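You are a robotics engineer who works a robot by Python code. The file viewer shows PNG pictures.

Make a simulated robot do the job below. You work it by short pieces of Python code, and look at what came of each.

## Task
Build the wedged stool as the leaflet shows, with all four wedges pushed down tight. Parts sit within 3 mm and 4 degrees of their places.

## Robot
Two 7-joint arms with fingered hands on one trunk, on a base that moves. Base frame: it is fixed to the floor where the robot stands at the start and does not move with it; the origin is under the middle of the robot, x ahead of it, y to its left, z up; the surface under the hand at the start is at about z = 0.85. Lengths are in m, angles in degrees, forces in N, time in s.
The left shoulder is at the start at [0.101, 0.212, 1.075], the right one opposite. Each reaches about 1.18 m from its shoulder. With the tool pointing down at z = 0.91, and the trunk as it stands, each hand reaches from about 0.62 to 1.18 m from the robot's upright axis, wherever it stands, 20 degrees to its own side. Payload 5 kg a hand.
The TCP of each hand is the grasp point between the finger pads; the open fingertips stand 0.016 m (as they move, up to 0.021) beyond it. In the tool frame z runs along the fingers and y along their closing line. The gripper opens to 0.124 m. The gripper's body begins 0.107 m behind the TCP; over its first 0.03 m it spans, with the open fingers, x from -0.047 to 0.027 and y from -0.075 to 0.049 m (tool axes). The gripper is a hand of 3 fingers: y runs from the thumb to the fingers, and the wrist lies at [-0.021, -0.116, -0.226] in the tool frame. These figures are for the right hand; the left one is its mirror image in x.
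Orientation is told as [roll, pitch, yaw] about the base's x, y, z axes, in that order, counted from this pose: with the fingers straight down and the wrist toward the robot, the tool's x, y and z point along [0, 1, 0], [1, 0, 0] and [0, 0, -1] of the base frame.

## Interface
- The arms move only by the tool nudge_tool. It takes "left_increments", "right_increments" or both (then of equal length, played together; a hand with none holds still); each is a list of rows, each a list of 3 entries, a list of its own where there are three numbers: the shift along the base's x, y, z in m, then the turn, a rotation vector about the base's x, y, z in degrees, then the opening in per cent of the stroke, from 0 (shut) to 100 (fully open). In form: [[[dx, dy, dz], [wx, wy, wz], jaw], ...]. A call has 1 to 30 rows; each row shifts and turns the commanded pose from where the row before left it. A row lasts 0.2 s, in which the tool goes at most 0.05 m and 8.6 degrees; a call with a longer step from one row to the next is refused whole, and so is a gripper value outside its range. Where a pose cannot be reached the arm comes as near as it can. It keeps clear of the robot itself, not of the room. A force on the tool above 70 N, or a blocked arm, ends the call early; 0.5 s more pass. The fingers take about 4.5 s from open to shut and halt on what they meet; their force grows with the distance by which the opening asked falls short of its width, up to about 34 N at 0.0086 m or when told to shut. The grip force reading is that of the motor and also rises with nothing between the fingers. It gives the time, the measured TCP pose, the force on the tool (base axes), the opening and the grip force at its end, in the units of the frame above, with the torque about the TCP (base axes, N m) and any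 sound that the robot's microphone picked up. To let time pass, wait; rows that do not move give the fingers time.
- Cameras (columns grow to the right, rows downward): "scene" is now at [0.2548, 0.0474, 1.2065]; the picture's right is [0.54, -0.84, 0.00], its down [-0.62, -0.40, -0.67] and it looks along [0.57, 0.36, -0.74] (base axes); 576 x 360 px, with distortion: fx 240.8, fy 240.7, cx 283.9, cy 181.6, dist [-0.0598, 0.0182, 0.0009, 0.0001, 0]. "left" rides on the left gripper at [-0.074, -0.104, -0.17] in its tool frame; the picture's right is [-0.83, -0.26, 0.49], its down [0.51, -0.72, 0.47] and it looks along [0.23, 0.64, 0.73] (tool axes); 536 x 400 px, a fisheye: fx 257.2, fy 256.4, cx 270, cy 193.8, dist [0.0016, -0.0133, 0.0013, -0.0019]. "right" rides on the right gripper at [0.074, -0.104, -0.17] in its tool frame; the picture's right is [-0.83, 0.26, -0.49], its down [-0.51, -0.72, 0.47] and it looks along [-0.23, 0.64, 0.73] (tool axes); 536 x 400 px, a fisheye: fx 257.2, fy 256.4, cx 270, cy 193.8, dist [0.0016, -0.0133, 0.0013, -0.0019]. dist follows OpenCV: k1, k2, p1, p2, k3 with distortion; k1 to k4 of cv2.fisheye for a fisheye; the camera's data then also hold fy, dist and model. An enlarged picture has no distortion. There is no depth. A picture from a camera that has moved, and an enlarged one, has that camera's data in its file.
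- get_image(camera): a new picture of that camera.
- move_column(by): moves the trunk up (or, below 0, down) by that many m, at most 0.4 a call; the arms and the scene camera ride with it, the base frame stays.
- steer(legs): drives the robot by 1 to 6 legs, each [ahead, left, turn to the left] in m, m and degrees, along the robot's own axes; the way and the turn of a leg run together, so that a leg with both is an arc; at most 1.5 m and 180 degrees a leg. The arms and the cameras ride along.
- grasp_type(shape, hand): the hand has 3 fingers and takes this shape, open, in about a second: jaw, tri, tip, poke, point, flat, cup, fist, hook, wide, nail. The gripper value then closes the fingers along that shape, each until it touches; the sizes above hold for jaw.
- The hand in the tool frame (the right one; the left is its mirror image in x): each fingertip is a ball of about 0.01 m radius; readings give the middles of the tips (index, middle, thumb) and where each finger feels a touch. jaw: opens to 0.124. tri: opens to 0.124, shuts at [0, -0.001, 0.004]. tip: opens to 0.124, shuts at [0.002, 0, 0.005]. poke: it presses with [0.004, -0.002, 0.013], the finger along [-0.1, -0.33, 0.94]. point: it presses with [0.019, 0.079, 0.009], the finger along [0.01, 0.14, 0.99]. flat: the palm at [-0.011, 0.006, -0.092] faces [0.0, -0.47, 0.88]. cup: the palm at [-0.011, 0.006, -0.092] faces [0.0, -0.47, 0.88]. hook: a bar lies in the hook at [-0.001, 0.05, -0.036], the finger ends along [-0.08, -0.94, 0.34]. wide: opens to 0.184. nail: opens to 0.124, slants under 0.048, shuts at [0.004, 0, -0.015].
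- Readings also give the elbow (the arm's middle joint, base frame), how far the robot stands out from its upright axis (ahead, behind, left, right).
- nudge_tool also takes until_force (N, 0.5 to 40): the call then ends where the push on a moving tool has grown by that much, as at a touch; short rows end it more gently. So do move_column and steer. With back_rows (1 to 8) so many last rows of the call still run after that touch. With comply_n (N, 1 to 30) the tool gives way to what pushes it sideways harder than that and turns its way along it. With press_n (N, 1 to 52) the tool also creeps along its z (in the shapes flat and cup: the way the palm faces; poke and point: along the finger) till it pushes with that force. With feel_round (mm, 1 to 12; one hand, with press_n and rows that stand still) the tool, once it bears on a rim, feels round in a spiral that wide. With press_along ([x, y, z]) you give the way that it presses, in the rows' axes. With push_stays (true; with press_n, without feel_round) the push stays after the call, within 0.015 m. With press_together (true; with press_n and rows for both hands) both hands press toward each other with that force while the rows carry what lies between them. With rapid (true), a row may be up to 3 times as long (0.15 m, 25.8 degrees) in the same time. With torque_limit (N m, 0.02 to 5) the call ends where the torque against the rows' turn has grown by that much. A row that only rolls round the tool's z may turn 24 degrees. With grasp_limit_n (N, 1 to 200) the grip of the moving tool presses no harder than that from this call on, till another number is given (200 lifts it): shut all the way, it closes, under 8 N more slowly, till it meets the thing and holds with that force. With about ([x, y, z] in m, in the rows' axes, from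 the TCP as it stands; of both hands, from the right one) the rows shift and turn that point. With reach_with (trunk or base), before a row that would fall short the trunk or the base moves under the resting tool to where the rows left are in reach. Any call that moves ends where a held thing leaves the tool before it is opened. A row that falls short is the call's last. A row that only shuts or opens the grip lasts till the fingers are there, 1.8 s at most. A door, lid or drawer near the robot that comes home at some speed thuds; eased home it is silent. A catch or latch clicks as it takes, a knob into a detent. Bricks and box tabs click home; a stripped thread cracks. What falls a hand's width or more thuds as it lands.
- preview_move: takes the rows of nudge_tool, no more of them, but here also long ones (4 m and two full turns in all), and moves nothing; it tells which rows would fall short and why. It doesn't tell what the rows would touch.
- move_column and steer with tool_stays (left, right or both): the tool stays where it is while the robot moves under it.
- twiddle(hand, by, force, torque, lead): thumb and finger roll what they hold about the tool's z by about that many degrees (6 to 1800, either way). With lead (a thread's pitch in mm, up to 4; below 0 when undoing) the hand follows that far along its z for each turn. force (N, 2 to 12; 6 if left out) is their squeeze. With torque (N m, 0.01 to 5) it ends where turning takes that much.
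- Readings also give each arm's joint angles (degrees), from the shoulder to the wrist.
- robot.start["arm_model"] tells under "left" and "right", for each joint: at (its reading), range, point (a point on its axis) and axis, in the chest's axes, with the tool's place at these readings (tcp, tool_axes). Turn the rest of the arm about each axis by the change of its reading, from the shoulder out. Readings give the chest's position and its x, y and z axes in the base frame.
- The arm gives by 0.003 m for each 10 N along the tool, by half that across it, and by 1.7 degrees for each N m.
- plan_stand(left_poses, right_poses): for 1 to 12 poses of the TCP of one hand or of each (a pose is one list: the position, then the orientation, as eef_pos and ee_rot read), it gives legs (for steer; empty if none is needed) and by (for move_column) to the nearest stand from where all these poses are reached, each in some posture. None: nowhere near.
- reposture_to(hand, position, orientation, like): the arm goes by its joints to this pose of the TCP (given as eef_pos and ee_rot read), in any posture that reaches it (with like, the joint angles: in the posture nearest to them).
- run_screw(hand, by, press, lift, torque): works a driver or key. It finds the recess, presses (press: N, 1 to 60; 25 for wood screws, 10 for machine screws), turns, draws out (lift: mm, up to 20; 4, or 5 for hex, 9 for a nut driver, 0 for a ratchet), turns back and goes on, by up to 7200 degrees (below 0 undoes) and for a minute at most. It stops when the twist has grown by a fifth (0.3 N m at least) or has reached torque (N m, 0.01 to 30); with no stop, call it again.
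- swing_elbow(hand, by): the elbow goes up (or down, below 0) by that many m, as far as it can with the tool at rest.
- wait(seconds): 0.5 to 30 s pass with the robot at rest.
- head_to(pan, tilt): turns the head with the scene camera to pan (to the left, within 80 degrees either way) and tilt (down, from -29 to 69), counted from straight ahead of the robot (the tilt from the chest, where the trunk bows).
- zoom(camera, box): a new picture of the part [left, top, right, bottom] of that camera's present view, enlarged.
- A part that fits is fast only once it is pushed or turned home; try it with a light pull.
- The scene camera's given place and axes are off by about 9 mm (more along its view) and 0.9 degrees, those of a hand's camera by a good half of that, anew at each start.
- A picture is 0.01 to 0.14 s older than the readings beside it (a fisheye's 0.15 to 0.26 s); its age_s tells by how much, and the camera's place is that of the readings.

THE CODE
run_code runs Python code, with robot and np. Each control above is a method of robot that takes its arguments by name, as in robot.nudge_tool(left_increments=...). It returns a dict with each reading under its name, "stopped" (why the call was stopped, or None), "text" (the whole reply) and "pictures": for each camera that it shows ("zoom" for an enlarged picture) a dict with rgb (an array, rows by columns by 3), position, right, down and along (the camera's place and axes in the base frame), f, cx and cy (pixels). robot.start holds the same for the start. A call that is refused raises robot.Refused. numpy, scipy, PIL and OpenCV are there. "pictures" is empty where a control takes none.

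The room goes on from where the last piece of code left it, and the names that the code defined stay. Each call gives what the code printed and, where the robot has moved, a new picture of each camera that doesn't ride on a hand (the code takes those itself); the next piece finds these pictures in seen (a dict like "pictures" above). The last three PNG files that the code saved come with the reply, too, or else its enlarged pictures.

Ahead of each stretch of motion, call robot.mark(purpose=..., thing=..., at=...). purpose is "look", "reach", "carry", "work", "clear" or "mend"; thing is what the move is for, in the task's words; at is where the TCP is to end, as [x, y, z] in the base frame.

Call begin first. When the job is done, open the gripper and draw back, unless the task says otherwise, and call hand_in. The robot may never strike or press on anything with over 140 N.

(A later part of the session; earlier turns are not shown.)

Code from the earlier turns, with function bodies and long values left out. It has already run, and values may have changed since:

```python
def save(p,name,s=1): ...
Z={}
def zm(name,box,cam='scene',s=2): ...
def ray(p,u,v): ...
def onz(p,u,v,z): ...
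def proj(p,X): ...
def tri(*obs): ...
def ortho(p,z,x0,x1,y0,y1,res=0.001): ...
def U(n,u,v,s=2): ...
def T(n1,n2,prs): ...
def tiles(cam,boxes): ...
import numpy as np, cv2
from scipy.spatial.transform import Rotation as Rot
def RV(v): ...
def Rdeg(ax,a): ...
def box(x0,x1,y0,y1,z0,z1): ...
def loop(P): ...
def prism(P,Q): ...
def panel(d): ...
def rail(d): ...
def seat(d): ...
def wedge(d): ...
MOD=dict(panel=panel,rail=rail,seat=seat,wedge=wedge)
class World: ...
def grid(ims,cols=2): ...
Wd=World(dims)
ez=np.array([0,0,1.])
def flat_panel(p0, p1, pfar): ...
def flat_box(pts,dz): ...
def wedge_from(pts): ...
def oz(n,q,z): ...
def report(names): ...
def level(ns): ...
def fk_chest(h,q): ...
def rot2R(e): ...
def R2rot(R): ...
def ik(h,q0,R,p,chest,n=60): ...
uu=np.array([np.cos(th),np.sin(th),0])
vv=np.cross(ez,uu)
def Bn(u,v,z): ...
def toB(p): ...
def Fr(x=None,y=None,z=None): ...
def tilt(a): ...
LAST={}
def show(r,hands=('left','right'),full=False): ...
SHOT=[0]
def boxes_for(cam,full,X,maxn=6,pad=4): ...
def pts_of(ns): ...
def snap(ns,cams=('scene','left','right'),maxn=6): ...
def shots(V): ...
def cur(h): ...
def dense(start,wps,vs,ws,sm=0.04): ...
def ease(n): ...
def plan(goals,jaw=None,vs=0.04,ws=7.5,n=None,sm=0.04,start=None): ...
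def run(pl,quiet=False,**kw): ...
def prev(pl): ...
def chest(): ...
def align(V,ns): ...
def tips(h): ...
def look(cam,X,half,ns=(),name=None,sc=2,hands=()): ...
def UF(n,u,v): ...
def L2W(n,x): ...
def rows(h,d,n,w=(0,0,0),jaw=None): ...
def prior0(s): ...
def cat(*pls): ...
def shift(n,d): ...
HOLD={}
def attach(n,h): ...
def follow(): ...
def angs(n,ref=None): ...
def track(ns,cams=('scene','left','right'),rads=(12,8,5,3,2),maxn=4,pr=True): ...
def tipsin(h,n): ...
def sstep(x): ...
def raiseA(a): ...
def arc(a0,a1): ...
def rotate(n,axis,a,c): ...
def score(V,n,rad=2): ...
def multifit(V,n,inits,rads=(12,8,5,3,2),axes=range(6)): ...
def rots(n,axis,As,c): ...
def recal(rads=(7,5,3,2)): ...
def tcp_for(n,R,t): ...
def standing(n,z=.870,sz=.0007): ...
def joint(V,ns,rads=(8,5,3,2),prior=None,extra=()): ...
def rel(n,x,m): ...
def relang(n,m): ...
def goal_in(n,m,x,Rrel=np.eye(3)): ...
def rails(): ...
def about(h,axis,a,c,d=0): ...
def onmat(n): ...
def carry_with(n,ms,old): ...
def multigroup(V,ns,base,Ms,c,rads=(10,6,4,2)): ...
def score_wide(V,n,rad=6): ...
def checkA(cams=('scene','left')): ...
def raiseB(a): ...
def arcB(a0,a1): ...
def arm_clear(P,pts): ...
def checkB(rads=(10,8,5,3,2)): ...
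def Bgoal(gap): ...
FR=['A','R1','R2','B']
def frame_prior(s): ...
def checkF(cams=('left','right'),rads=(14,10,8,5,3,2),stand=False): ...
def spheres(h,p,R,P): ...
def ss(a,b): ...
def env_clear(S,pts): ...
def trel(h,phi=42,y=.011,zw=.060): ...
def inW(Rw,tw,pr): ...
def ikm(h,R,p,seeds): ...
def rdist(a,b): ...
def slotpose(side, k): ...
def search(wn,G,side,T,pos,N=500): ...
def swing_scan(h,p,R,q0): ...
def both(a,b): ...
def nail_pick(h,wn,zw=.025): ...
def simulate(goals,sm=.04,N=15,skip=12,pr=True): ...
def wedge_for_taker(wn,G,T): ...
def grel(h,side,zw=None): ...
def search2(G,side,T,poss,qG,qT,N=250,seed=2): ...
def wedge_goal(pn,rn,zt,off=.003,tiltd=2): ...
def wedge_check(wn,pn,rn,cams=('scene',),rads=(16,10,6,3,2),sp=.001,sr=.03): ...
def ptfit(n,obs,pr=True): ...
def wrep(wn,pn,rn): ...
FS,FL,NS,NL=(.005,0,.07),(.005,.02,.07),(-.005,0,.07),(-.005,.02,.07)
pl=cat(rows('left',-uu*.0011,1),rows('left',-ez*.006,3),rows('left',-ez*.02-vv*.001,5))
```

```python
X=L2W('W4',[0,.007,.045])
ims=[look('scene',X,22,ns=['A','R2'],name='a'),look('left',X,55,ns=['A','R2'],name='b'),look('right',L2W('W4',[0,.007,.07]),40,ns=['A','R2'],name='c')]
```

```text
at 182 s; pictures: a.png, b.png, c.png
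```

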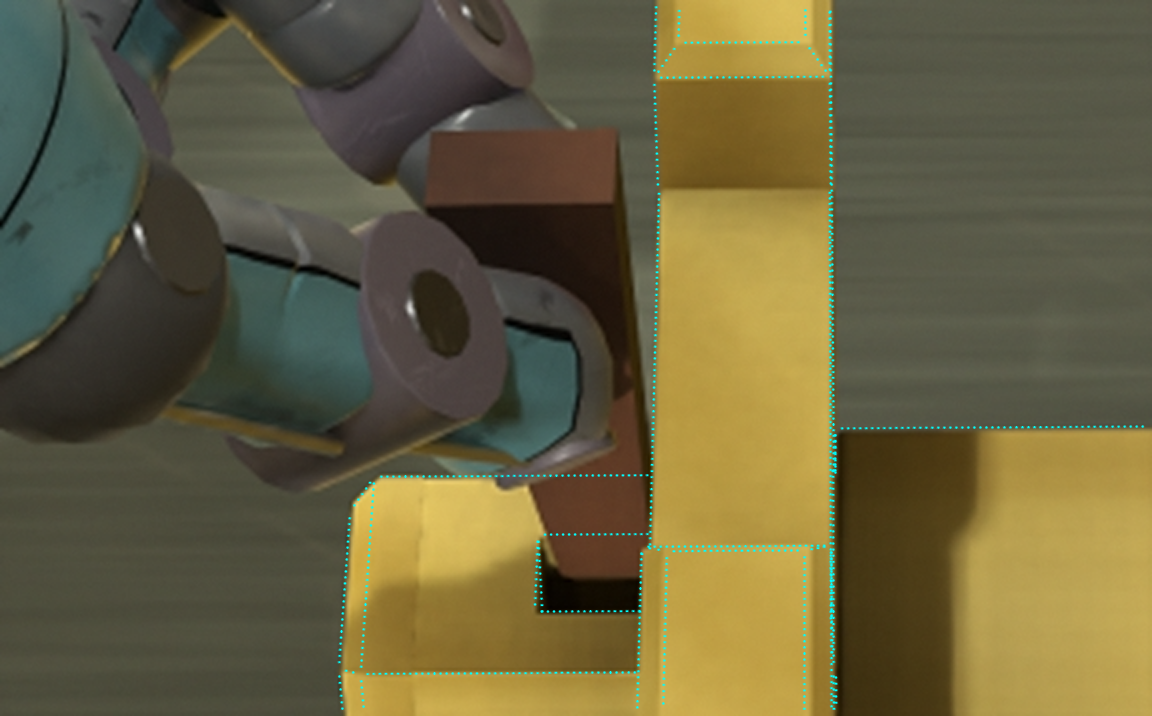

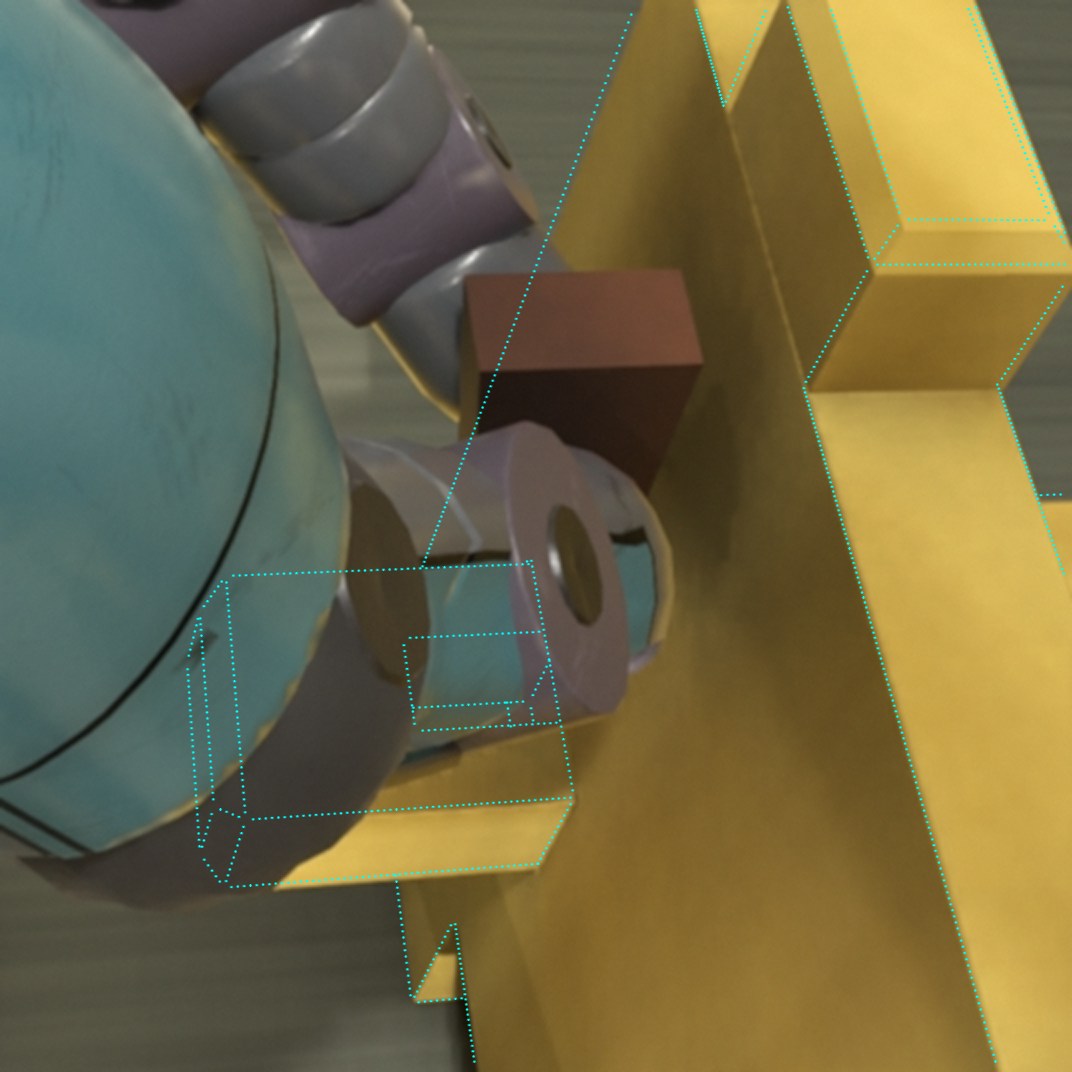

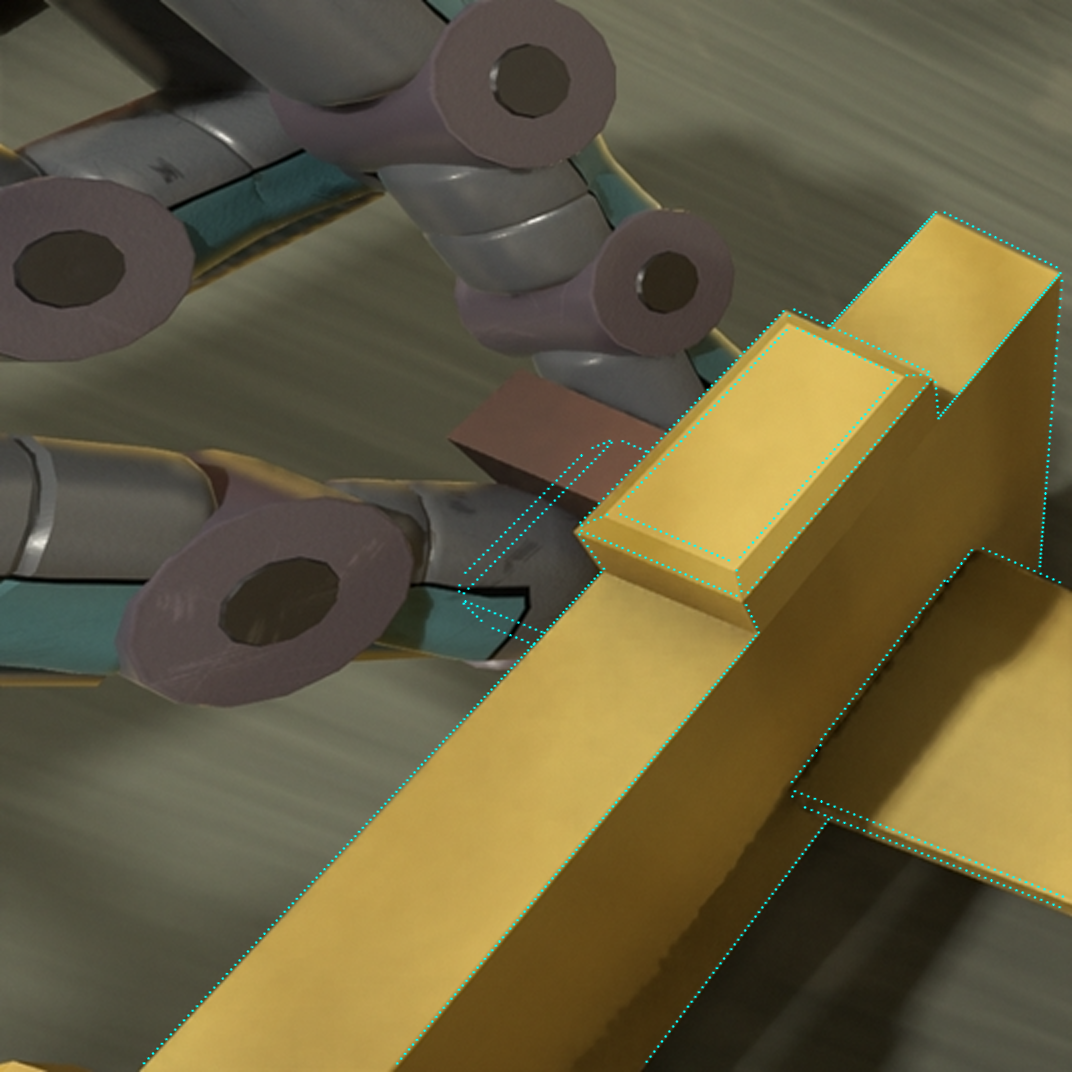

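```python
def regis(keys,pn):
    SHOT[0]+=1
    for k in keys:
        c=Z[k]['cam'];full=robot.get_image(camera=c)['pictures'][c];V=tiles(c,boxes_for(c,full,pts_of([pn]),3))+[Z[k]]
        for p in V: p['shot']=SHOT[0]
        Wd.fit([(V,FR)],[('shot',(c,SHOT[0]))],rads=(10,6,3,2) if c!='scene' else (5,3,2),verbose=False)
regis('abc','A')
ptfit('W4',[('a',FS,(617,129)),('a',FL,(431,131)),('a',NS,(613,203)),('a',NL,(426,206)),('a',(-.0038,.0088,0),(568,578)),
 ('b',FS,(681,269)),('b',FL,(465,275)),('b',NS,(704,363)),('b',NL,(481,371)),('c',FL,(522,370)),('c',NL,(447,439))])
wrep('W4','A','R2')
save(grid([Wd.draw(Z[k],['W4','A','R2'],1) for k in 'abc'],3),'g.png')
print(tipsin('left','W4'));print(LAST['left_fingertips']);print(Wd.kind);print(MOD.keys() if hasattr(MOD,'keys') else type(MOD)); print(Wd.d)
```

```text
res [ -1.3 -11.5  -1.4  -9.7   0.5 -12.7  -0.7 -11.8  -0.2   0.1  -2.4   9.6  -0.3   7.1  -3.1  11.2  -0.4   9.3   2.5   2.8   5.7   3.4]
W4 tip edge vs slot mm [0.3 3.6 3.7] head [-2.1  5.1 73.6] ang [-1.26 -1.98  0.03]
[[ 0.0103  0.0121  0.0491]
 [-0.0074  0.0741  0.0959]
 [-0.014   0.0116  0.0497]]
[[-0.0026, 0.0101, 0.0058], [0.0131, -0.0028, -0.0712], [-0.001, -0.0141, 0.0047]]
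{'A': 'panel', 'B': 'panel', 'R1': 'rail', 'R2': 'rail', 'S': 'seat', 'W1': 'wedge', 'W2': 'wedge', 'W3': 'wedge', 'W4': 'wedge', 'A_0': 'panel', 'B_0': 'panel', 'R1_0': 'rail', 'R2_0': 'rail', 'S_0': 'seat', 'W1_0': 'wedge', 'W2_0': 'wedge', 'W3_0': 'wedge', 'W4_0': 'wedge', 'A_1': 'panel', 'S_1': 'seat', 'R1_2': 'rail', 'R2_2': 'rail'}
dict_keys(['panel', 'rail', 'seat', 'wedge'])
{'p_W': 0.17, 'p_H': 0.17, 'p_T': 0.0178, 'p_nw': np.float64(0.08014784815699413), 'p_nh': np.float64(0.029953881550434637), 'p_hx': 0.045, 'p_hz': np.float64(0.07900009764592239), 'p_hw': 0.0292, 'p_hh': 0.0193, 'p_tx': 0.045, 'p_tw': 0.0302, 'p_tt': 0.018, 'p_th': 0.0199, 'p_c': 0.0025, 'r_L': np.float64(0.2013793134743287), 'r_W': np.float64(0.041882296013678925), 'r_T': 0.0174, 'r_w': np.float64(0.02804266184539388), 'r_t': 0.0178, 'r_l': 0.0565, 'r_c': 0.0028, 'r_s0': np.float64(0.015365383365040374), 'r_s1': np.float64(0.03433172992642043), 'r_s2': np.float64(0.0343520139412224), 'r_sw': np.float64(0.010936364790464575), 's_W': 0.19, 's_L': 0.3, 's_T': np.float64(0.017040117949242633), 's_hx': 0.045, 's_hy': np.float64(0.11001604385090802), 's_hw': np.float64(0.030917793670495745), 's_hl': np.float64(0.019543119097709224), 'w_L': np.float64(0.07024409103341869), 'w_T': np.float64(0.009898790711697539), 'w_w0': np.float64(0.010596555991480173), 'w_w1': np.float64(0.020155890401676427), 'w_c': 0.0025, 'w_k': 0.0013}
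at 182 s; pictures: g.png
```

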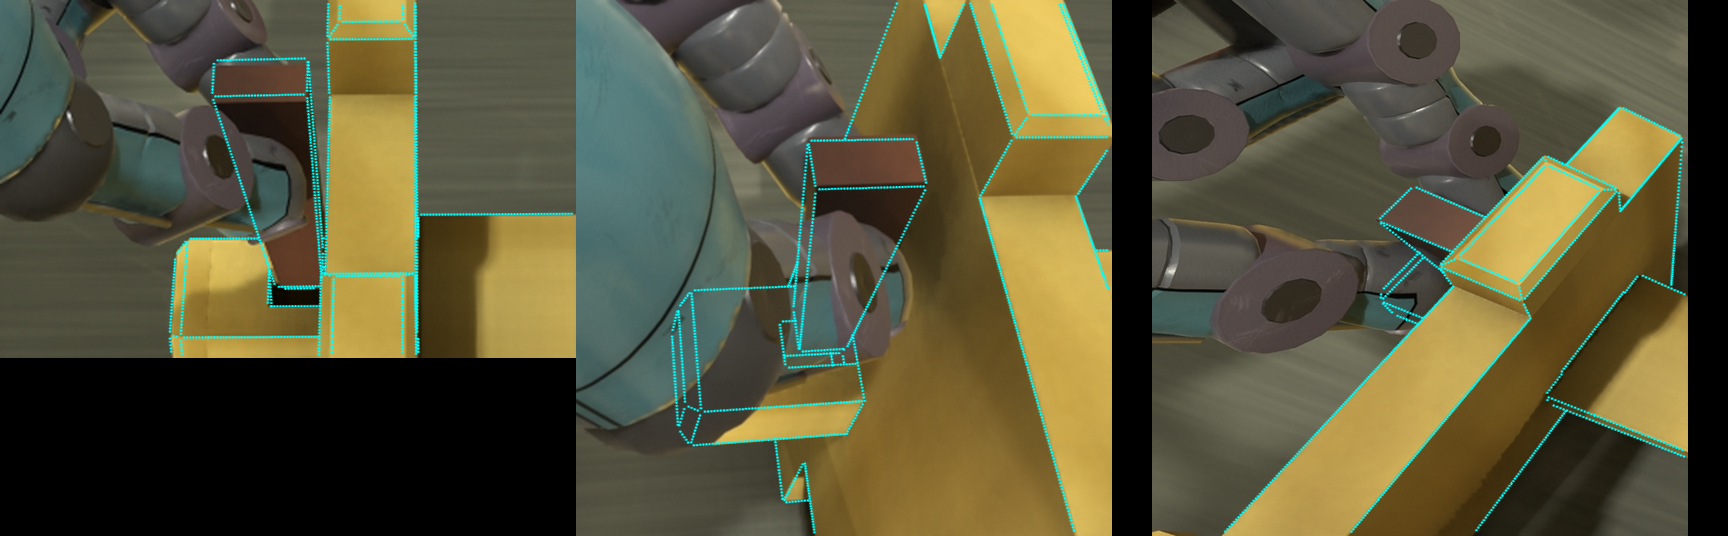

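```python
r=robot.wait(seconds=.5);show(r,['left'])
X=L2W('W4',[0,.007,.035])
ims=[look('scene',X,22,ns=['A','R2','W4'],name='a'),look('left',X,55,ns=['A','R2','W4'],name='b'),look('right',L2W('W4',[0,.007,.07]),40,ns=['A','R2','W4'],name='c')]
print([Z[k].get('age_s') for k in 'abc'])
```

```text
left uvz [0.6457 0.1658 1.0133] rot [-43.8, 0.2, 18.3] F [0.  0.1 0. ] M [-0.01  0.    0.01] gap 0.0022 gf 10.4 q [48.7, 53.2, -56.3, 125.7, 32.5, -48.2, 92.1] elb [0.27 0.7  1.13]
   | left_mean force: [0.06, 0.22, -0.12]
   | left_touch: [[-0.0017, 0.0042, 0.0053], -, [-0.0026, -0.0062, 0.0043]]
   | right_mean force: [-0.26, 0.19, -0.05]
[0.049, 0.225, 0.221]
at 183 s; pictures: scene, a.png, b.png, c.png
```

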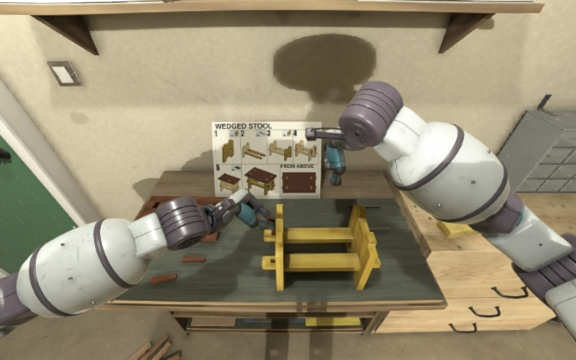

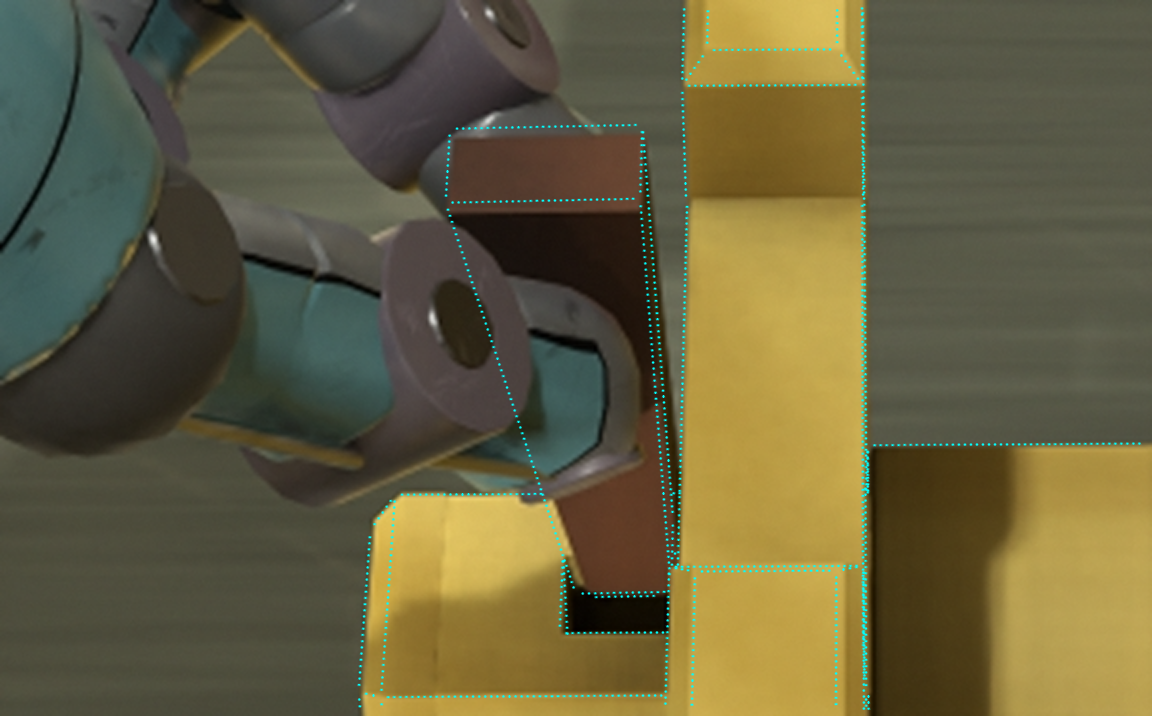

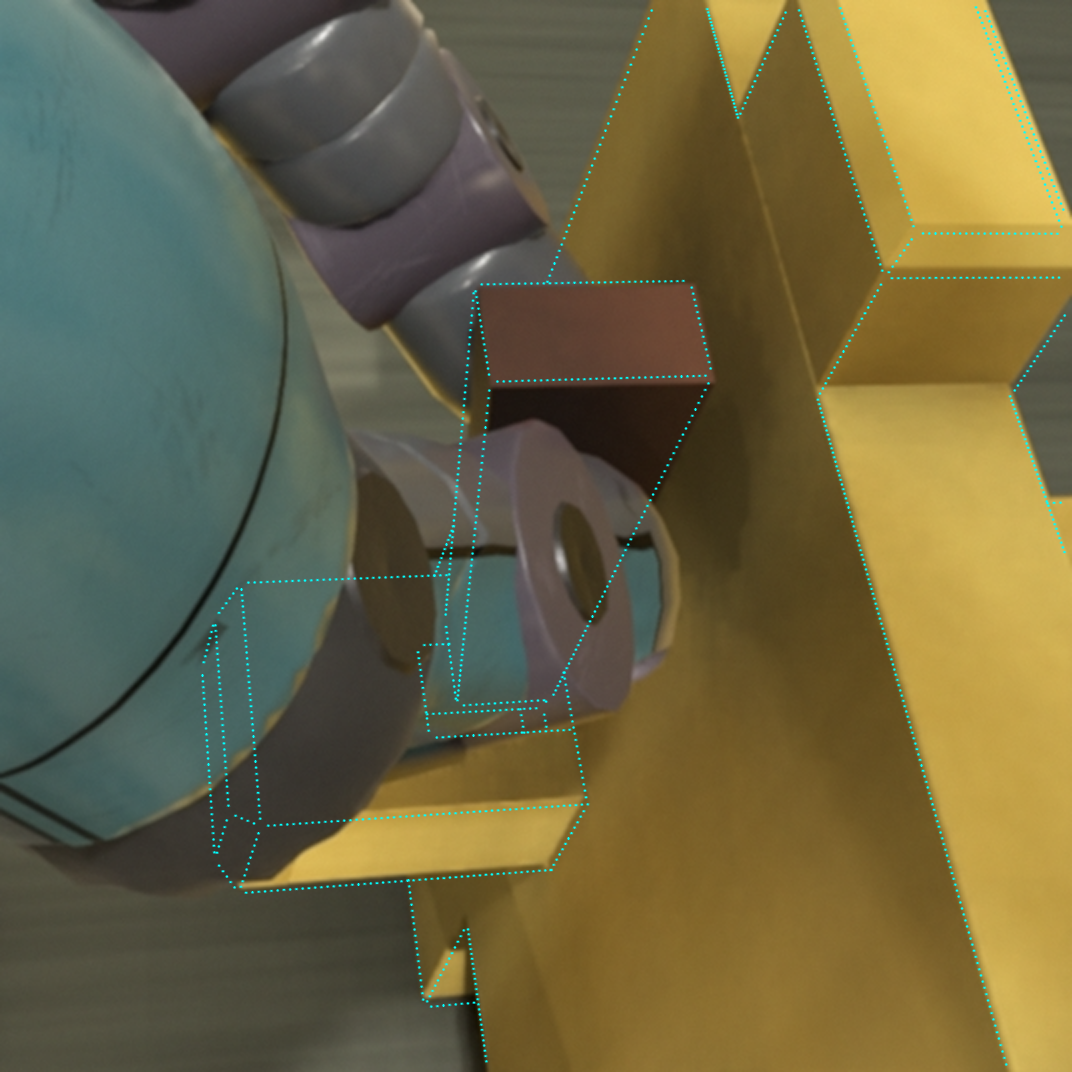

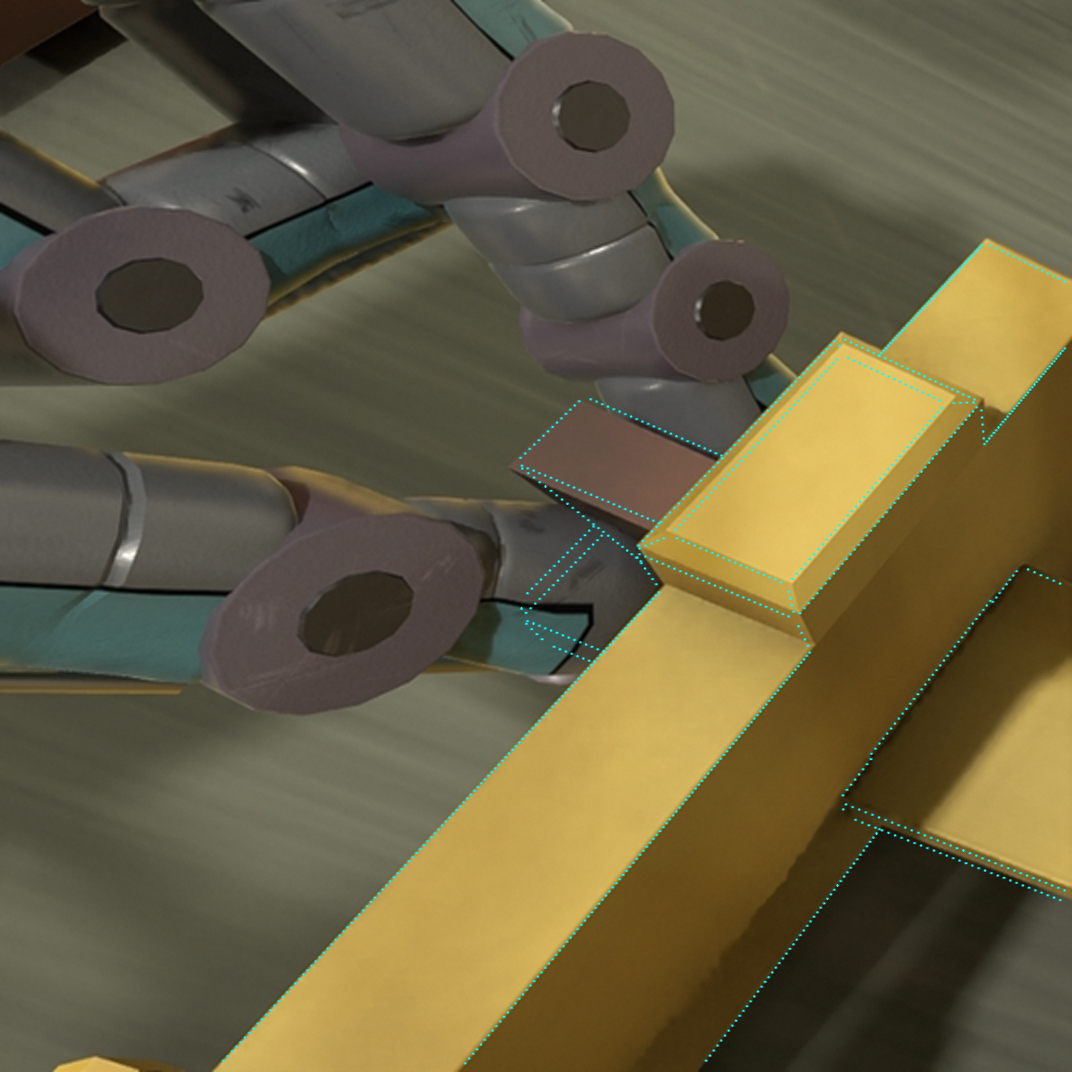

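```python
regis('abc','A')
ptfit('W4',[('a',FS,(641,134)),('a',FL,(455,138)),('a',NS,(637,209)),('a',NL,(450,213)),('a',(-.0037,.009,0),(592,593)),
 ('b',FS,(692,282)),('b',FL,(475,288)),('b',NS,(715,379)),('b',NL,(491,387)),('c',FL,(585,401)),('c',NL,(510,469))])
wrep('W4','A','R2');attach('W4','left')
Wd.fit([([Z[k] for k in 'abc'],FR+['W4'])],[('obj','W4')],rads=(4,3,2));wrep('W4','A','R2')
save(grid([Wd.draw(Z[k],['W4','A','R2'],1) for k in 'abc'],3),'g.png')
print(tipsin('left','W4'));print(LAST['left_fingertips'])
print(rel('R2',[0,.126,0],'A'),rel('R1',[0,.126,0],'A'),relang('R2','A'))
look('left',L2W('A',[-.045,.017,.088]),28,ns=[],name='d');
```

```text
res [ 2.7 -0.8 -2.4 -0.9  4.6  0.5 -1.6  0.4  0.9  0.5 -1.1  1.   1.2 -1.3 -2.2  1.6  0.8 -0.1 -4.  -1.4  1.9 -1.2]
W4 tip edge vs slot mm [0.8 3.6 3.7] head [-3.3  5.1 73.6] ang [-1.23 -3.35  0.06]
n 165 med 0.253 in1 0.988
W4 tip edge vs slot mm [1.  2.5 3.9] head [-3.8  5.  73.7] ang [-1.96 -3.95 -0.9 ]
[[ 0.0112  0.0127  0.0488]
 [-0.0059  0.0738  0.0969]
 [-0.013   0.0117  0.0502]]
[[-0.0026, 0.0101, 0.0058], [0.0131, -0.0028, -0.0712], [-0.001, -0.0141, 0.0047]]
[0.0448 0.0162 0.0788] [-0.0452  0.0161  0.0788] [ 0.01 -0.01  0.01]
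at 183 s; pictures: g.png, d.png
```

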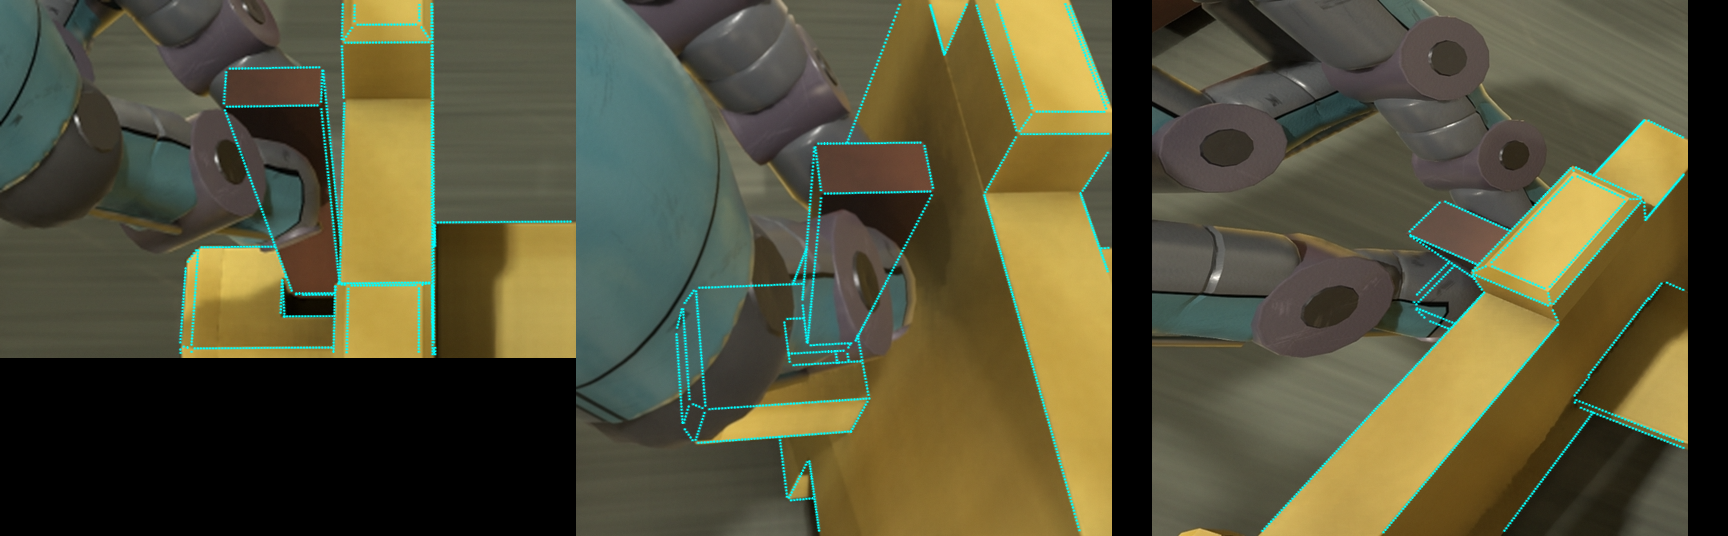

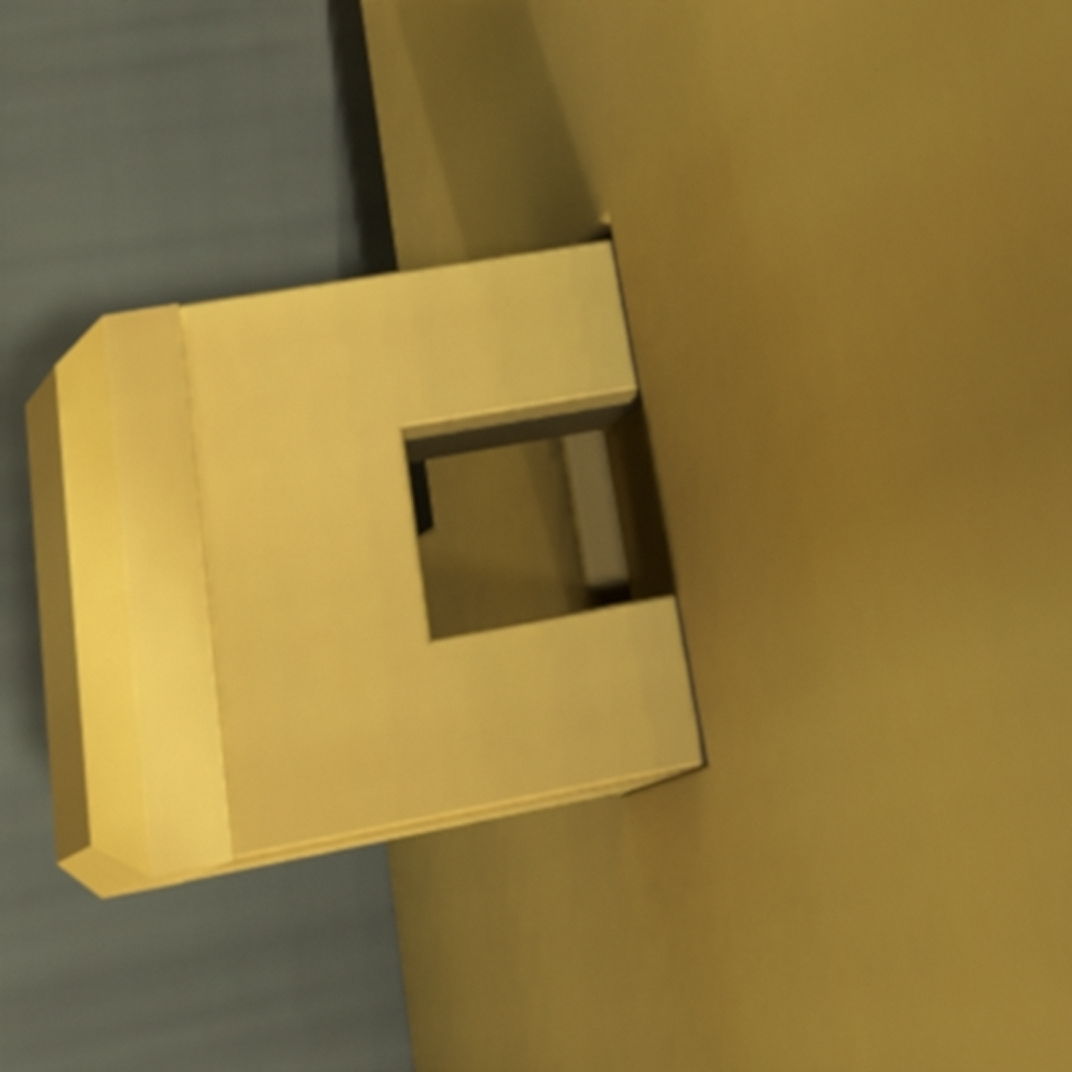

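```python
attach('W4','left')
def still(h,n=2): return rows(h,[0,0,0],n)
def wfit(wn,pn,rn,cams=('scene','left','right'),rads=(8,5,3,2),pic=True):
    follow();X=L2W(wn,[0,.007,.04]);keys=[]
    for c in cams:
        k='w'+c;full=robot.get_image(camera=c)['pictures'][c];full['cam']=c;u,v=proj(Wd.fix(full),X)[0];h,w=full['rgb'].shape[:2]
        hw,hh=(44,27.5) if c=='scene' else (62,62);u=np.clip(u,hw,w-hw);v=np.clip(v,hh,h-hh);Z[k]=tiles(c,[[u-hw,v-hh,u+hw,v+hh]])[0];keys.append(k)
    regis(keys,pn);P0=Wd.obj[wn];oth=FR+[w for w in DONE if w!=wn]
    Wd.fit([([Z[k] for k in keys],oth+[wn])],[('obj',wn)],rads=rads,prior=lambda s:np.r_[(L2W(wn,[0,.011,.06])-P0[1]-P0[0]@[0,.011,.06])/.004,Rot.from_matrix(s.obj[wn][0]@P0[0].T).as_rotvec()/.08])
    wrep(wn,pn,rn)
    if wn in HOLD: attach(wn,HOLD[wn][0])
    if pic: save(grid([Wd.draw(Z[k],oth+[wn],1) for k in keys],3),'g.png')
DONE=[]
g=tcp_for('W4',*wedge_goal('A','R2',.003,off=.0025,tiltd=1.5))
r=run(cat(plan({'left':[g]},vs=.004,ws=2),still('left')))
wfit('W4','A','R2')
```

```text
left uvz [0.6487 0.1653 1.0138] rot [-43.1, 4.1, 19.4] F [ 0.1 -0.  -0.1] M [-0.02 -0.05 -0.04] gap 0.0022 gf 10.1 q [50.6, 52.4, -56.6, 124.8, 36.8, -51.6, 92.1] elb [0.29 0.69 1.13]
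   | left_mean force: [0.21, 0.1, 0.22]
   | left_touch: [[-0.0024, 0.004, 0.0055], -, [-0.0023, -0.0057, 0.0038]]
   | right_mean force: [-0.08, 0.32, 0.21]
   | left joints allow a turn about the tool's z of: [40.0, -100.0]
n 93 med 0.231 in1 0.925
W4 tip edge vs slot mm [0.7 1.4 3.4] head [-0.1  4.7 73.3] ang [-2.7  -0.71 -0.29]
at 184 s; pictures: scene, g.png
```

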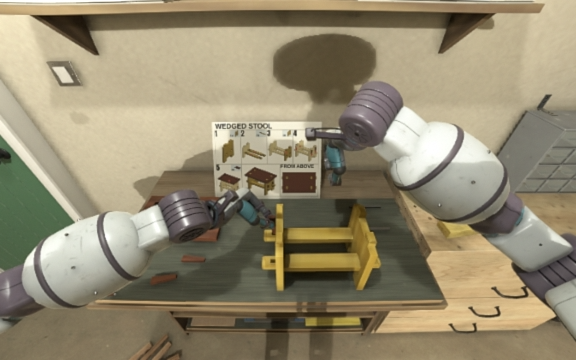

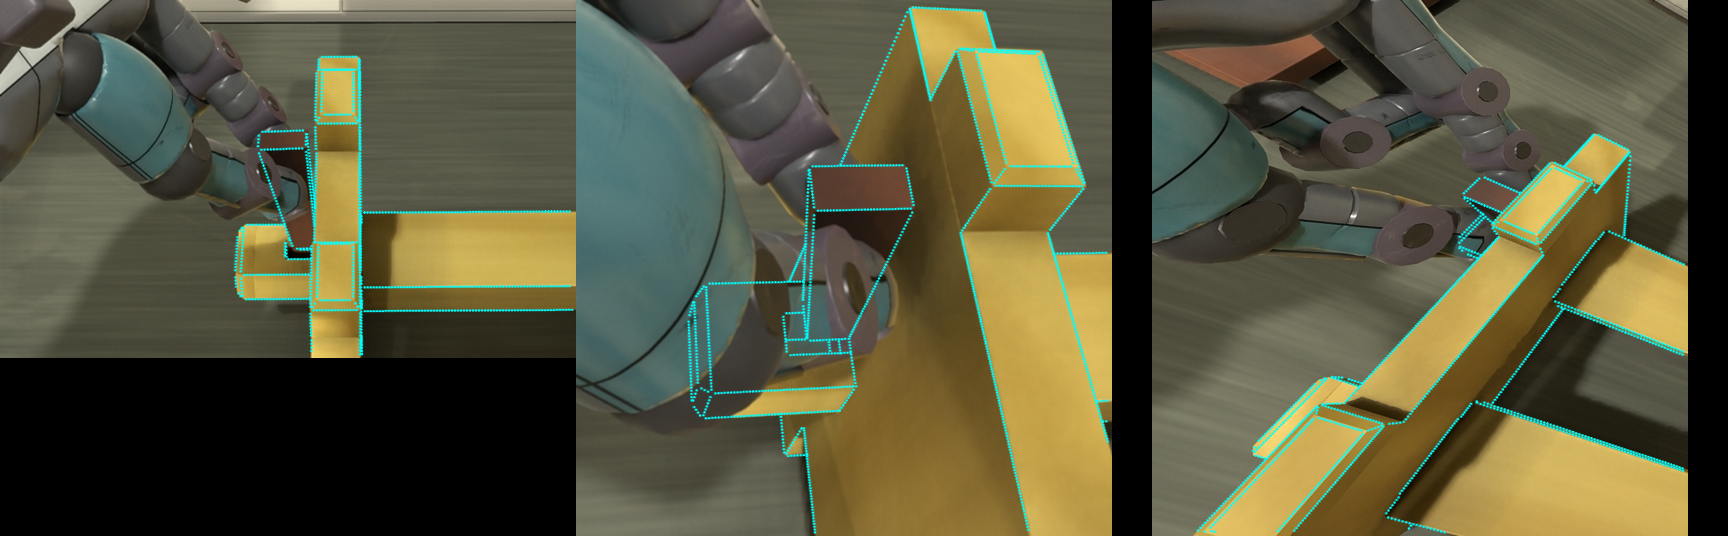

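```python
r=run(cat(rows('left',-ez*.002+vv*.0008-uu*.0003,2),rows('left',-ez*.008,7)),until_force=2.5)
if r['stopped']: r=robot.wait(seconds=.5);LAST.update(r)
wfit('W4','A','R2',cams=('scene','left'))
look('scene',L2W('W4',[0,.007,.025]),22,ns=[],name='a');
```

```text
left uvz [0.6477 0.1671 1.0037] rot [-43.1, 4.1, 19.4] F [-0.6  0.2  0.4] M [-0.01 -0.01  0.01] gap 0.0038 gf 9.8 q [49.6, 52.4, -56.7, 124.3, 36.1, -50.7, 91.9] elb [0.28 0.69 1.13]
   | left_touch: [[-0.0028, 0.0042, 0.0053], -, [-0.0018, -0.0057, 0.0034]]
   | left joints allow a turn about the tool's z of: [40.0, -110.0]
n 95 med 0.282 in1 0.916
W4 tip edge vs slot mm [ 0.4  4.1 -6.3] head [-1.7  6.  63.7] ang [-1.47 -1.75 -2.67]
at 187 s; pictures: scene, g.png, a.png
```

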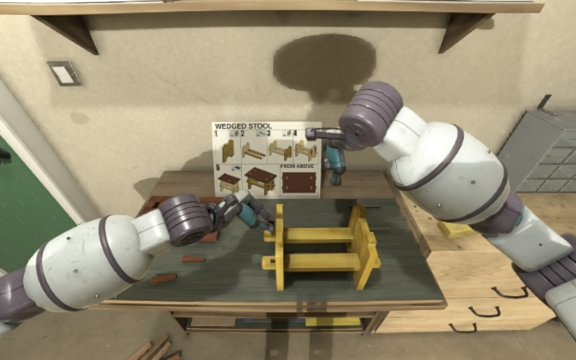

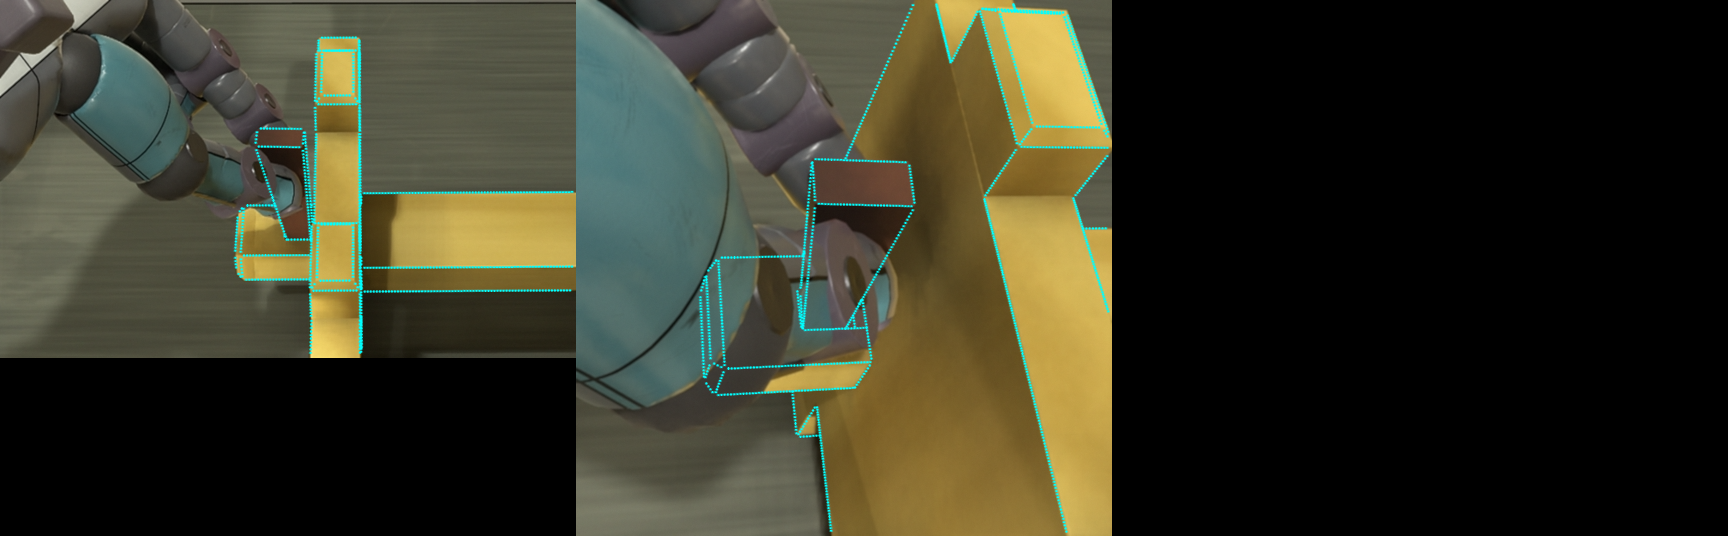

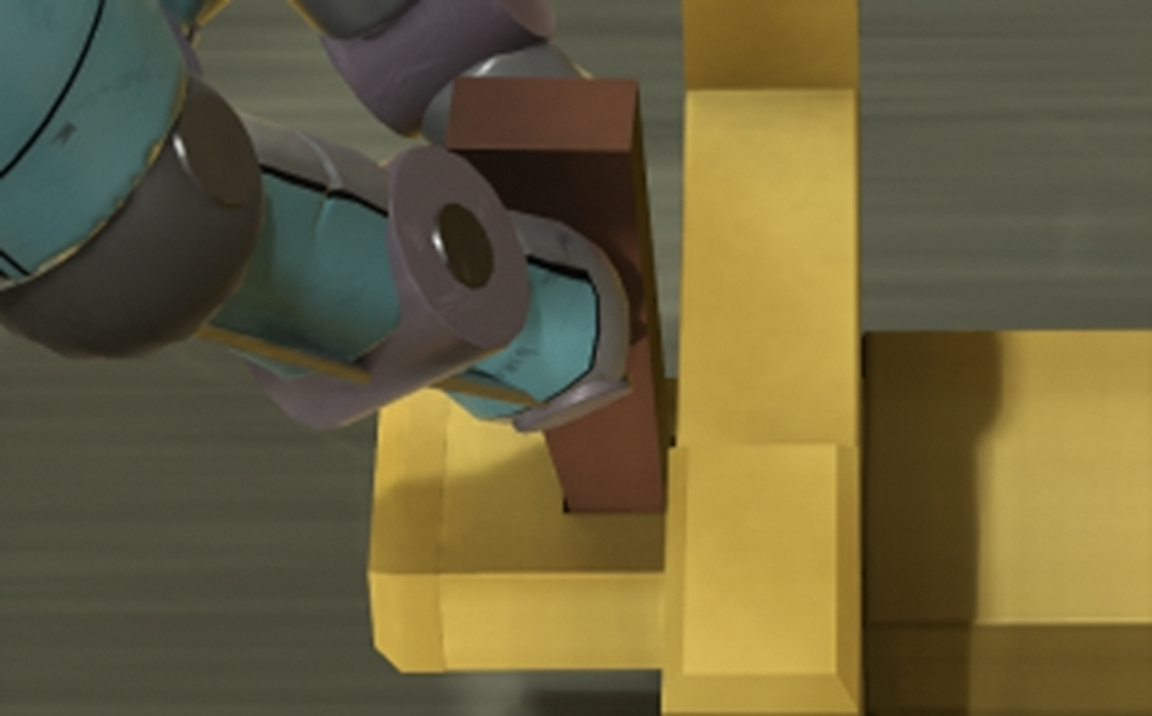

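```python
r=run(rows('left',-ez*.027-vv*.004+uu*.0012,9,w=uu*1.0),until_force=4)
wfit('W4','A','R2',cams=('scene','left'))
look('scene',L2W('W4',[0,.007,.055]),22,ns=[],name='a');
```

```text
left uvz [0.6491 0.163  0.977 ] rot [-42.1, 4.1, 19.4] F [-0.  -0.5 -0.3] M [-0.02 -0.03 -0.01] gap 0.0038 gf 10.5 q [48.0, 51.1, -57.4, 122.7, 33.5, -50.1, 91.4] elb [0.28 0.69 1.11]
   | left_touch: [[-0.0021, 0.0042, 0.0048], -, [-0.0014, -0.0055, 0.0044]]
   | left joints allow a turn about the tool's z of: [360.0, -110.0]
n 65 med 0.147 in1 1.0
W4 tip edge vs slot mm [  2.   -1.4 -32.9] head [-0.8  1.8 37. ] ang [-2.59 -2.37 -3.55]
at 189 s; pictures: scene, g.png, a.png
```

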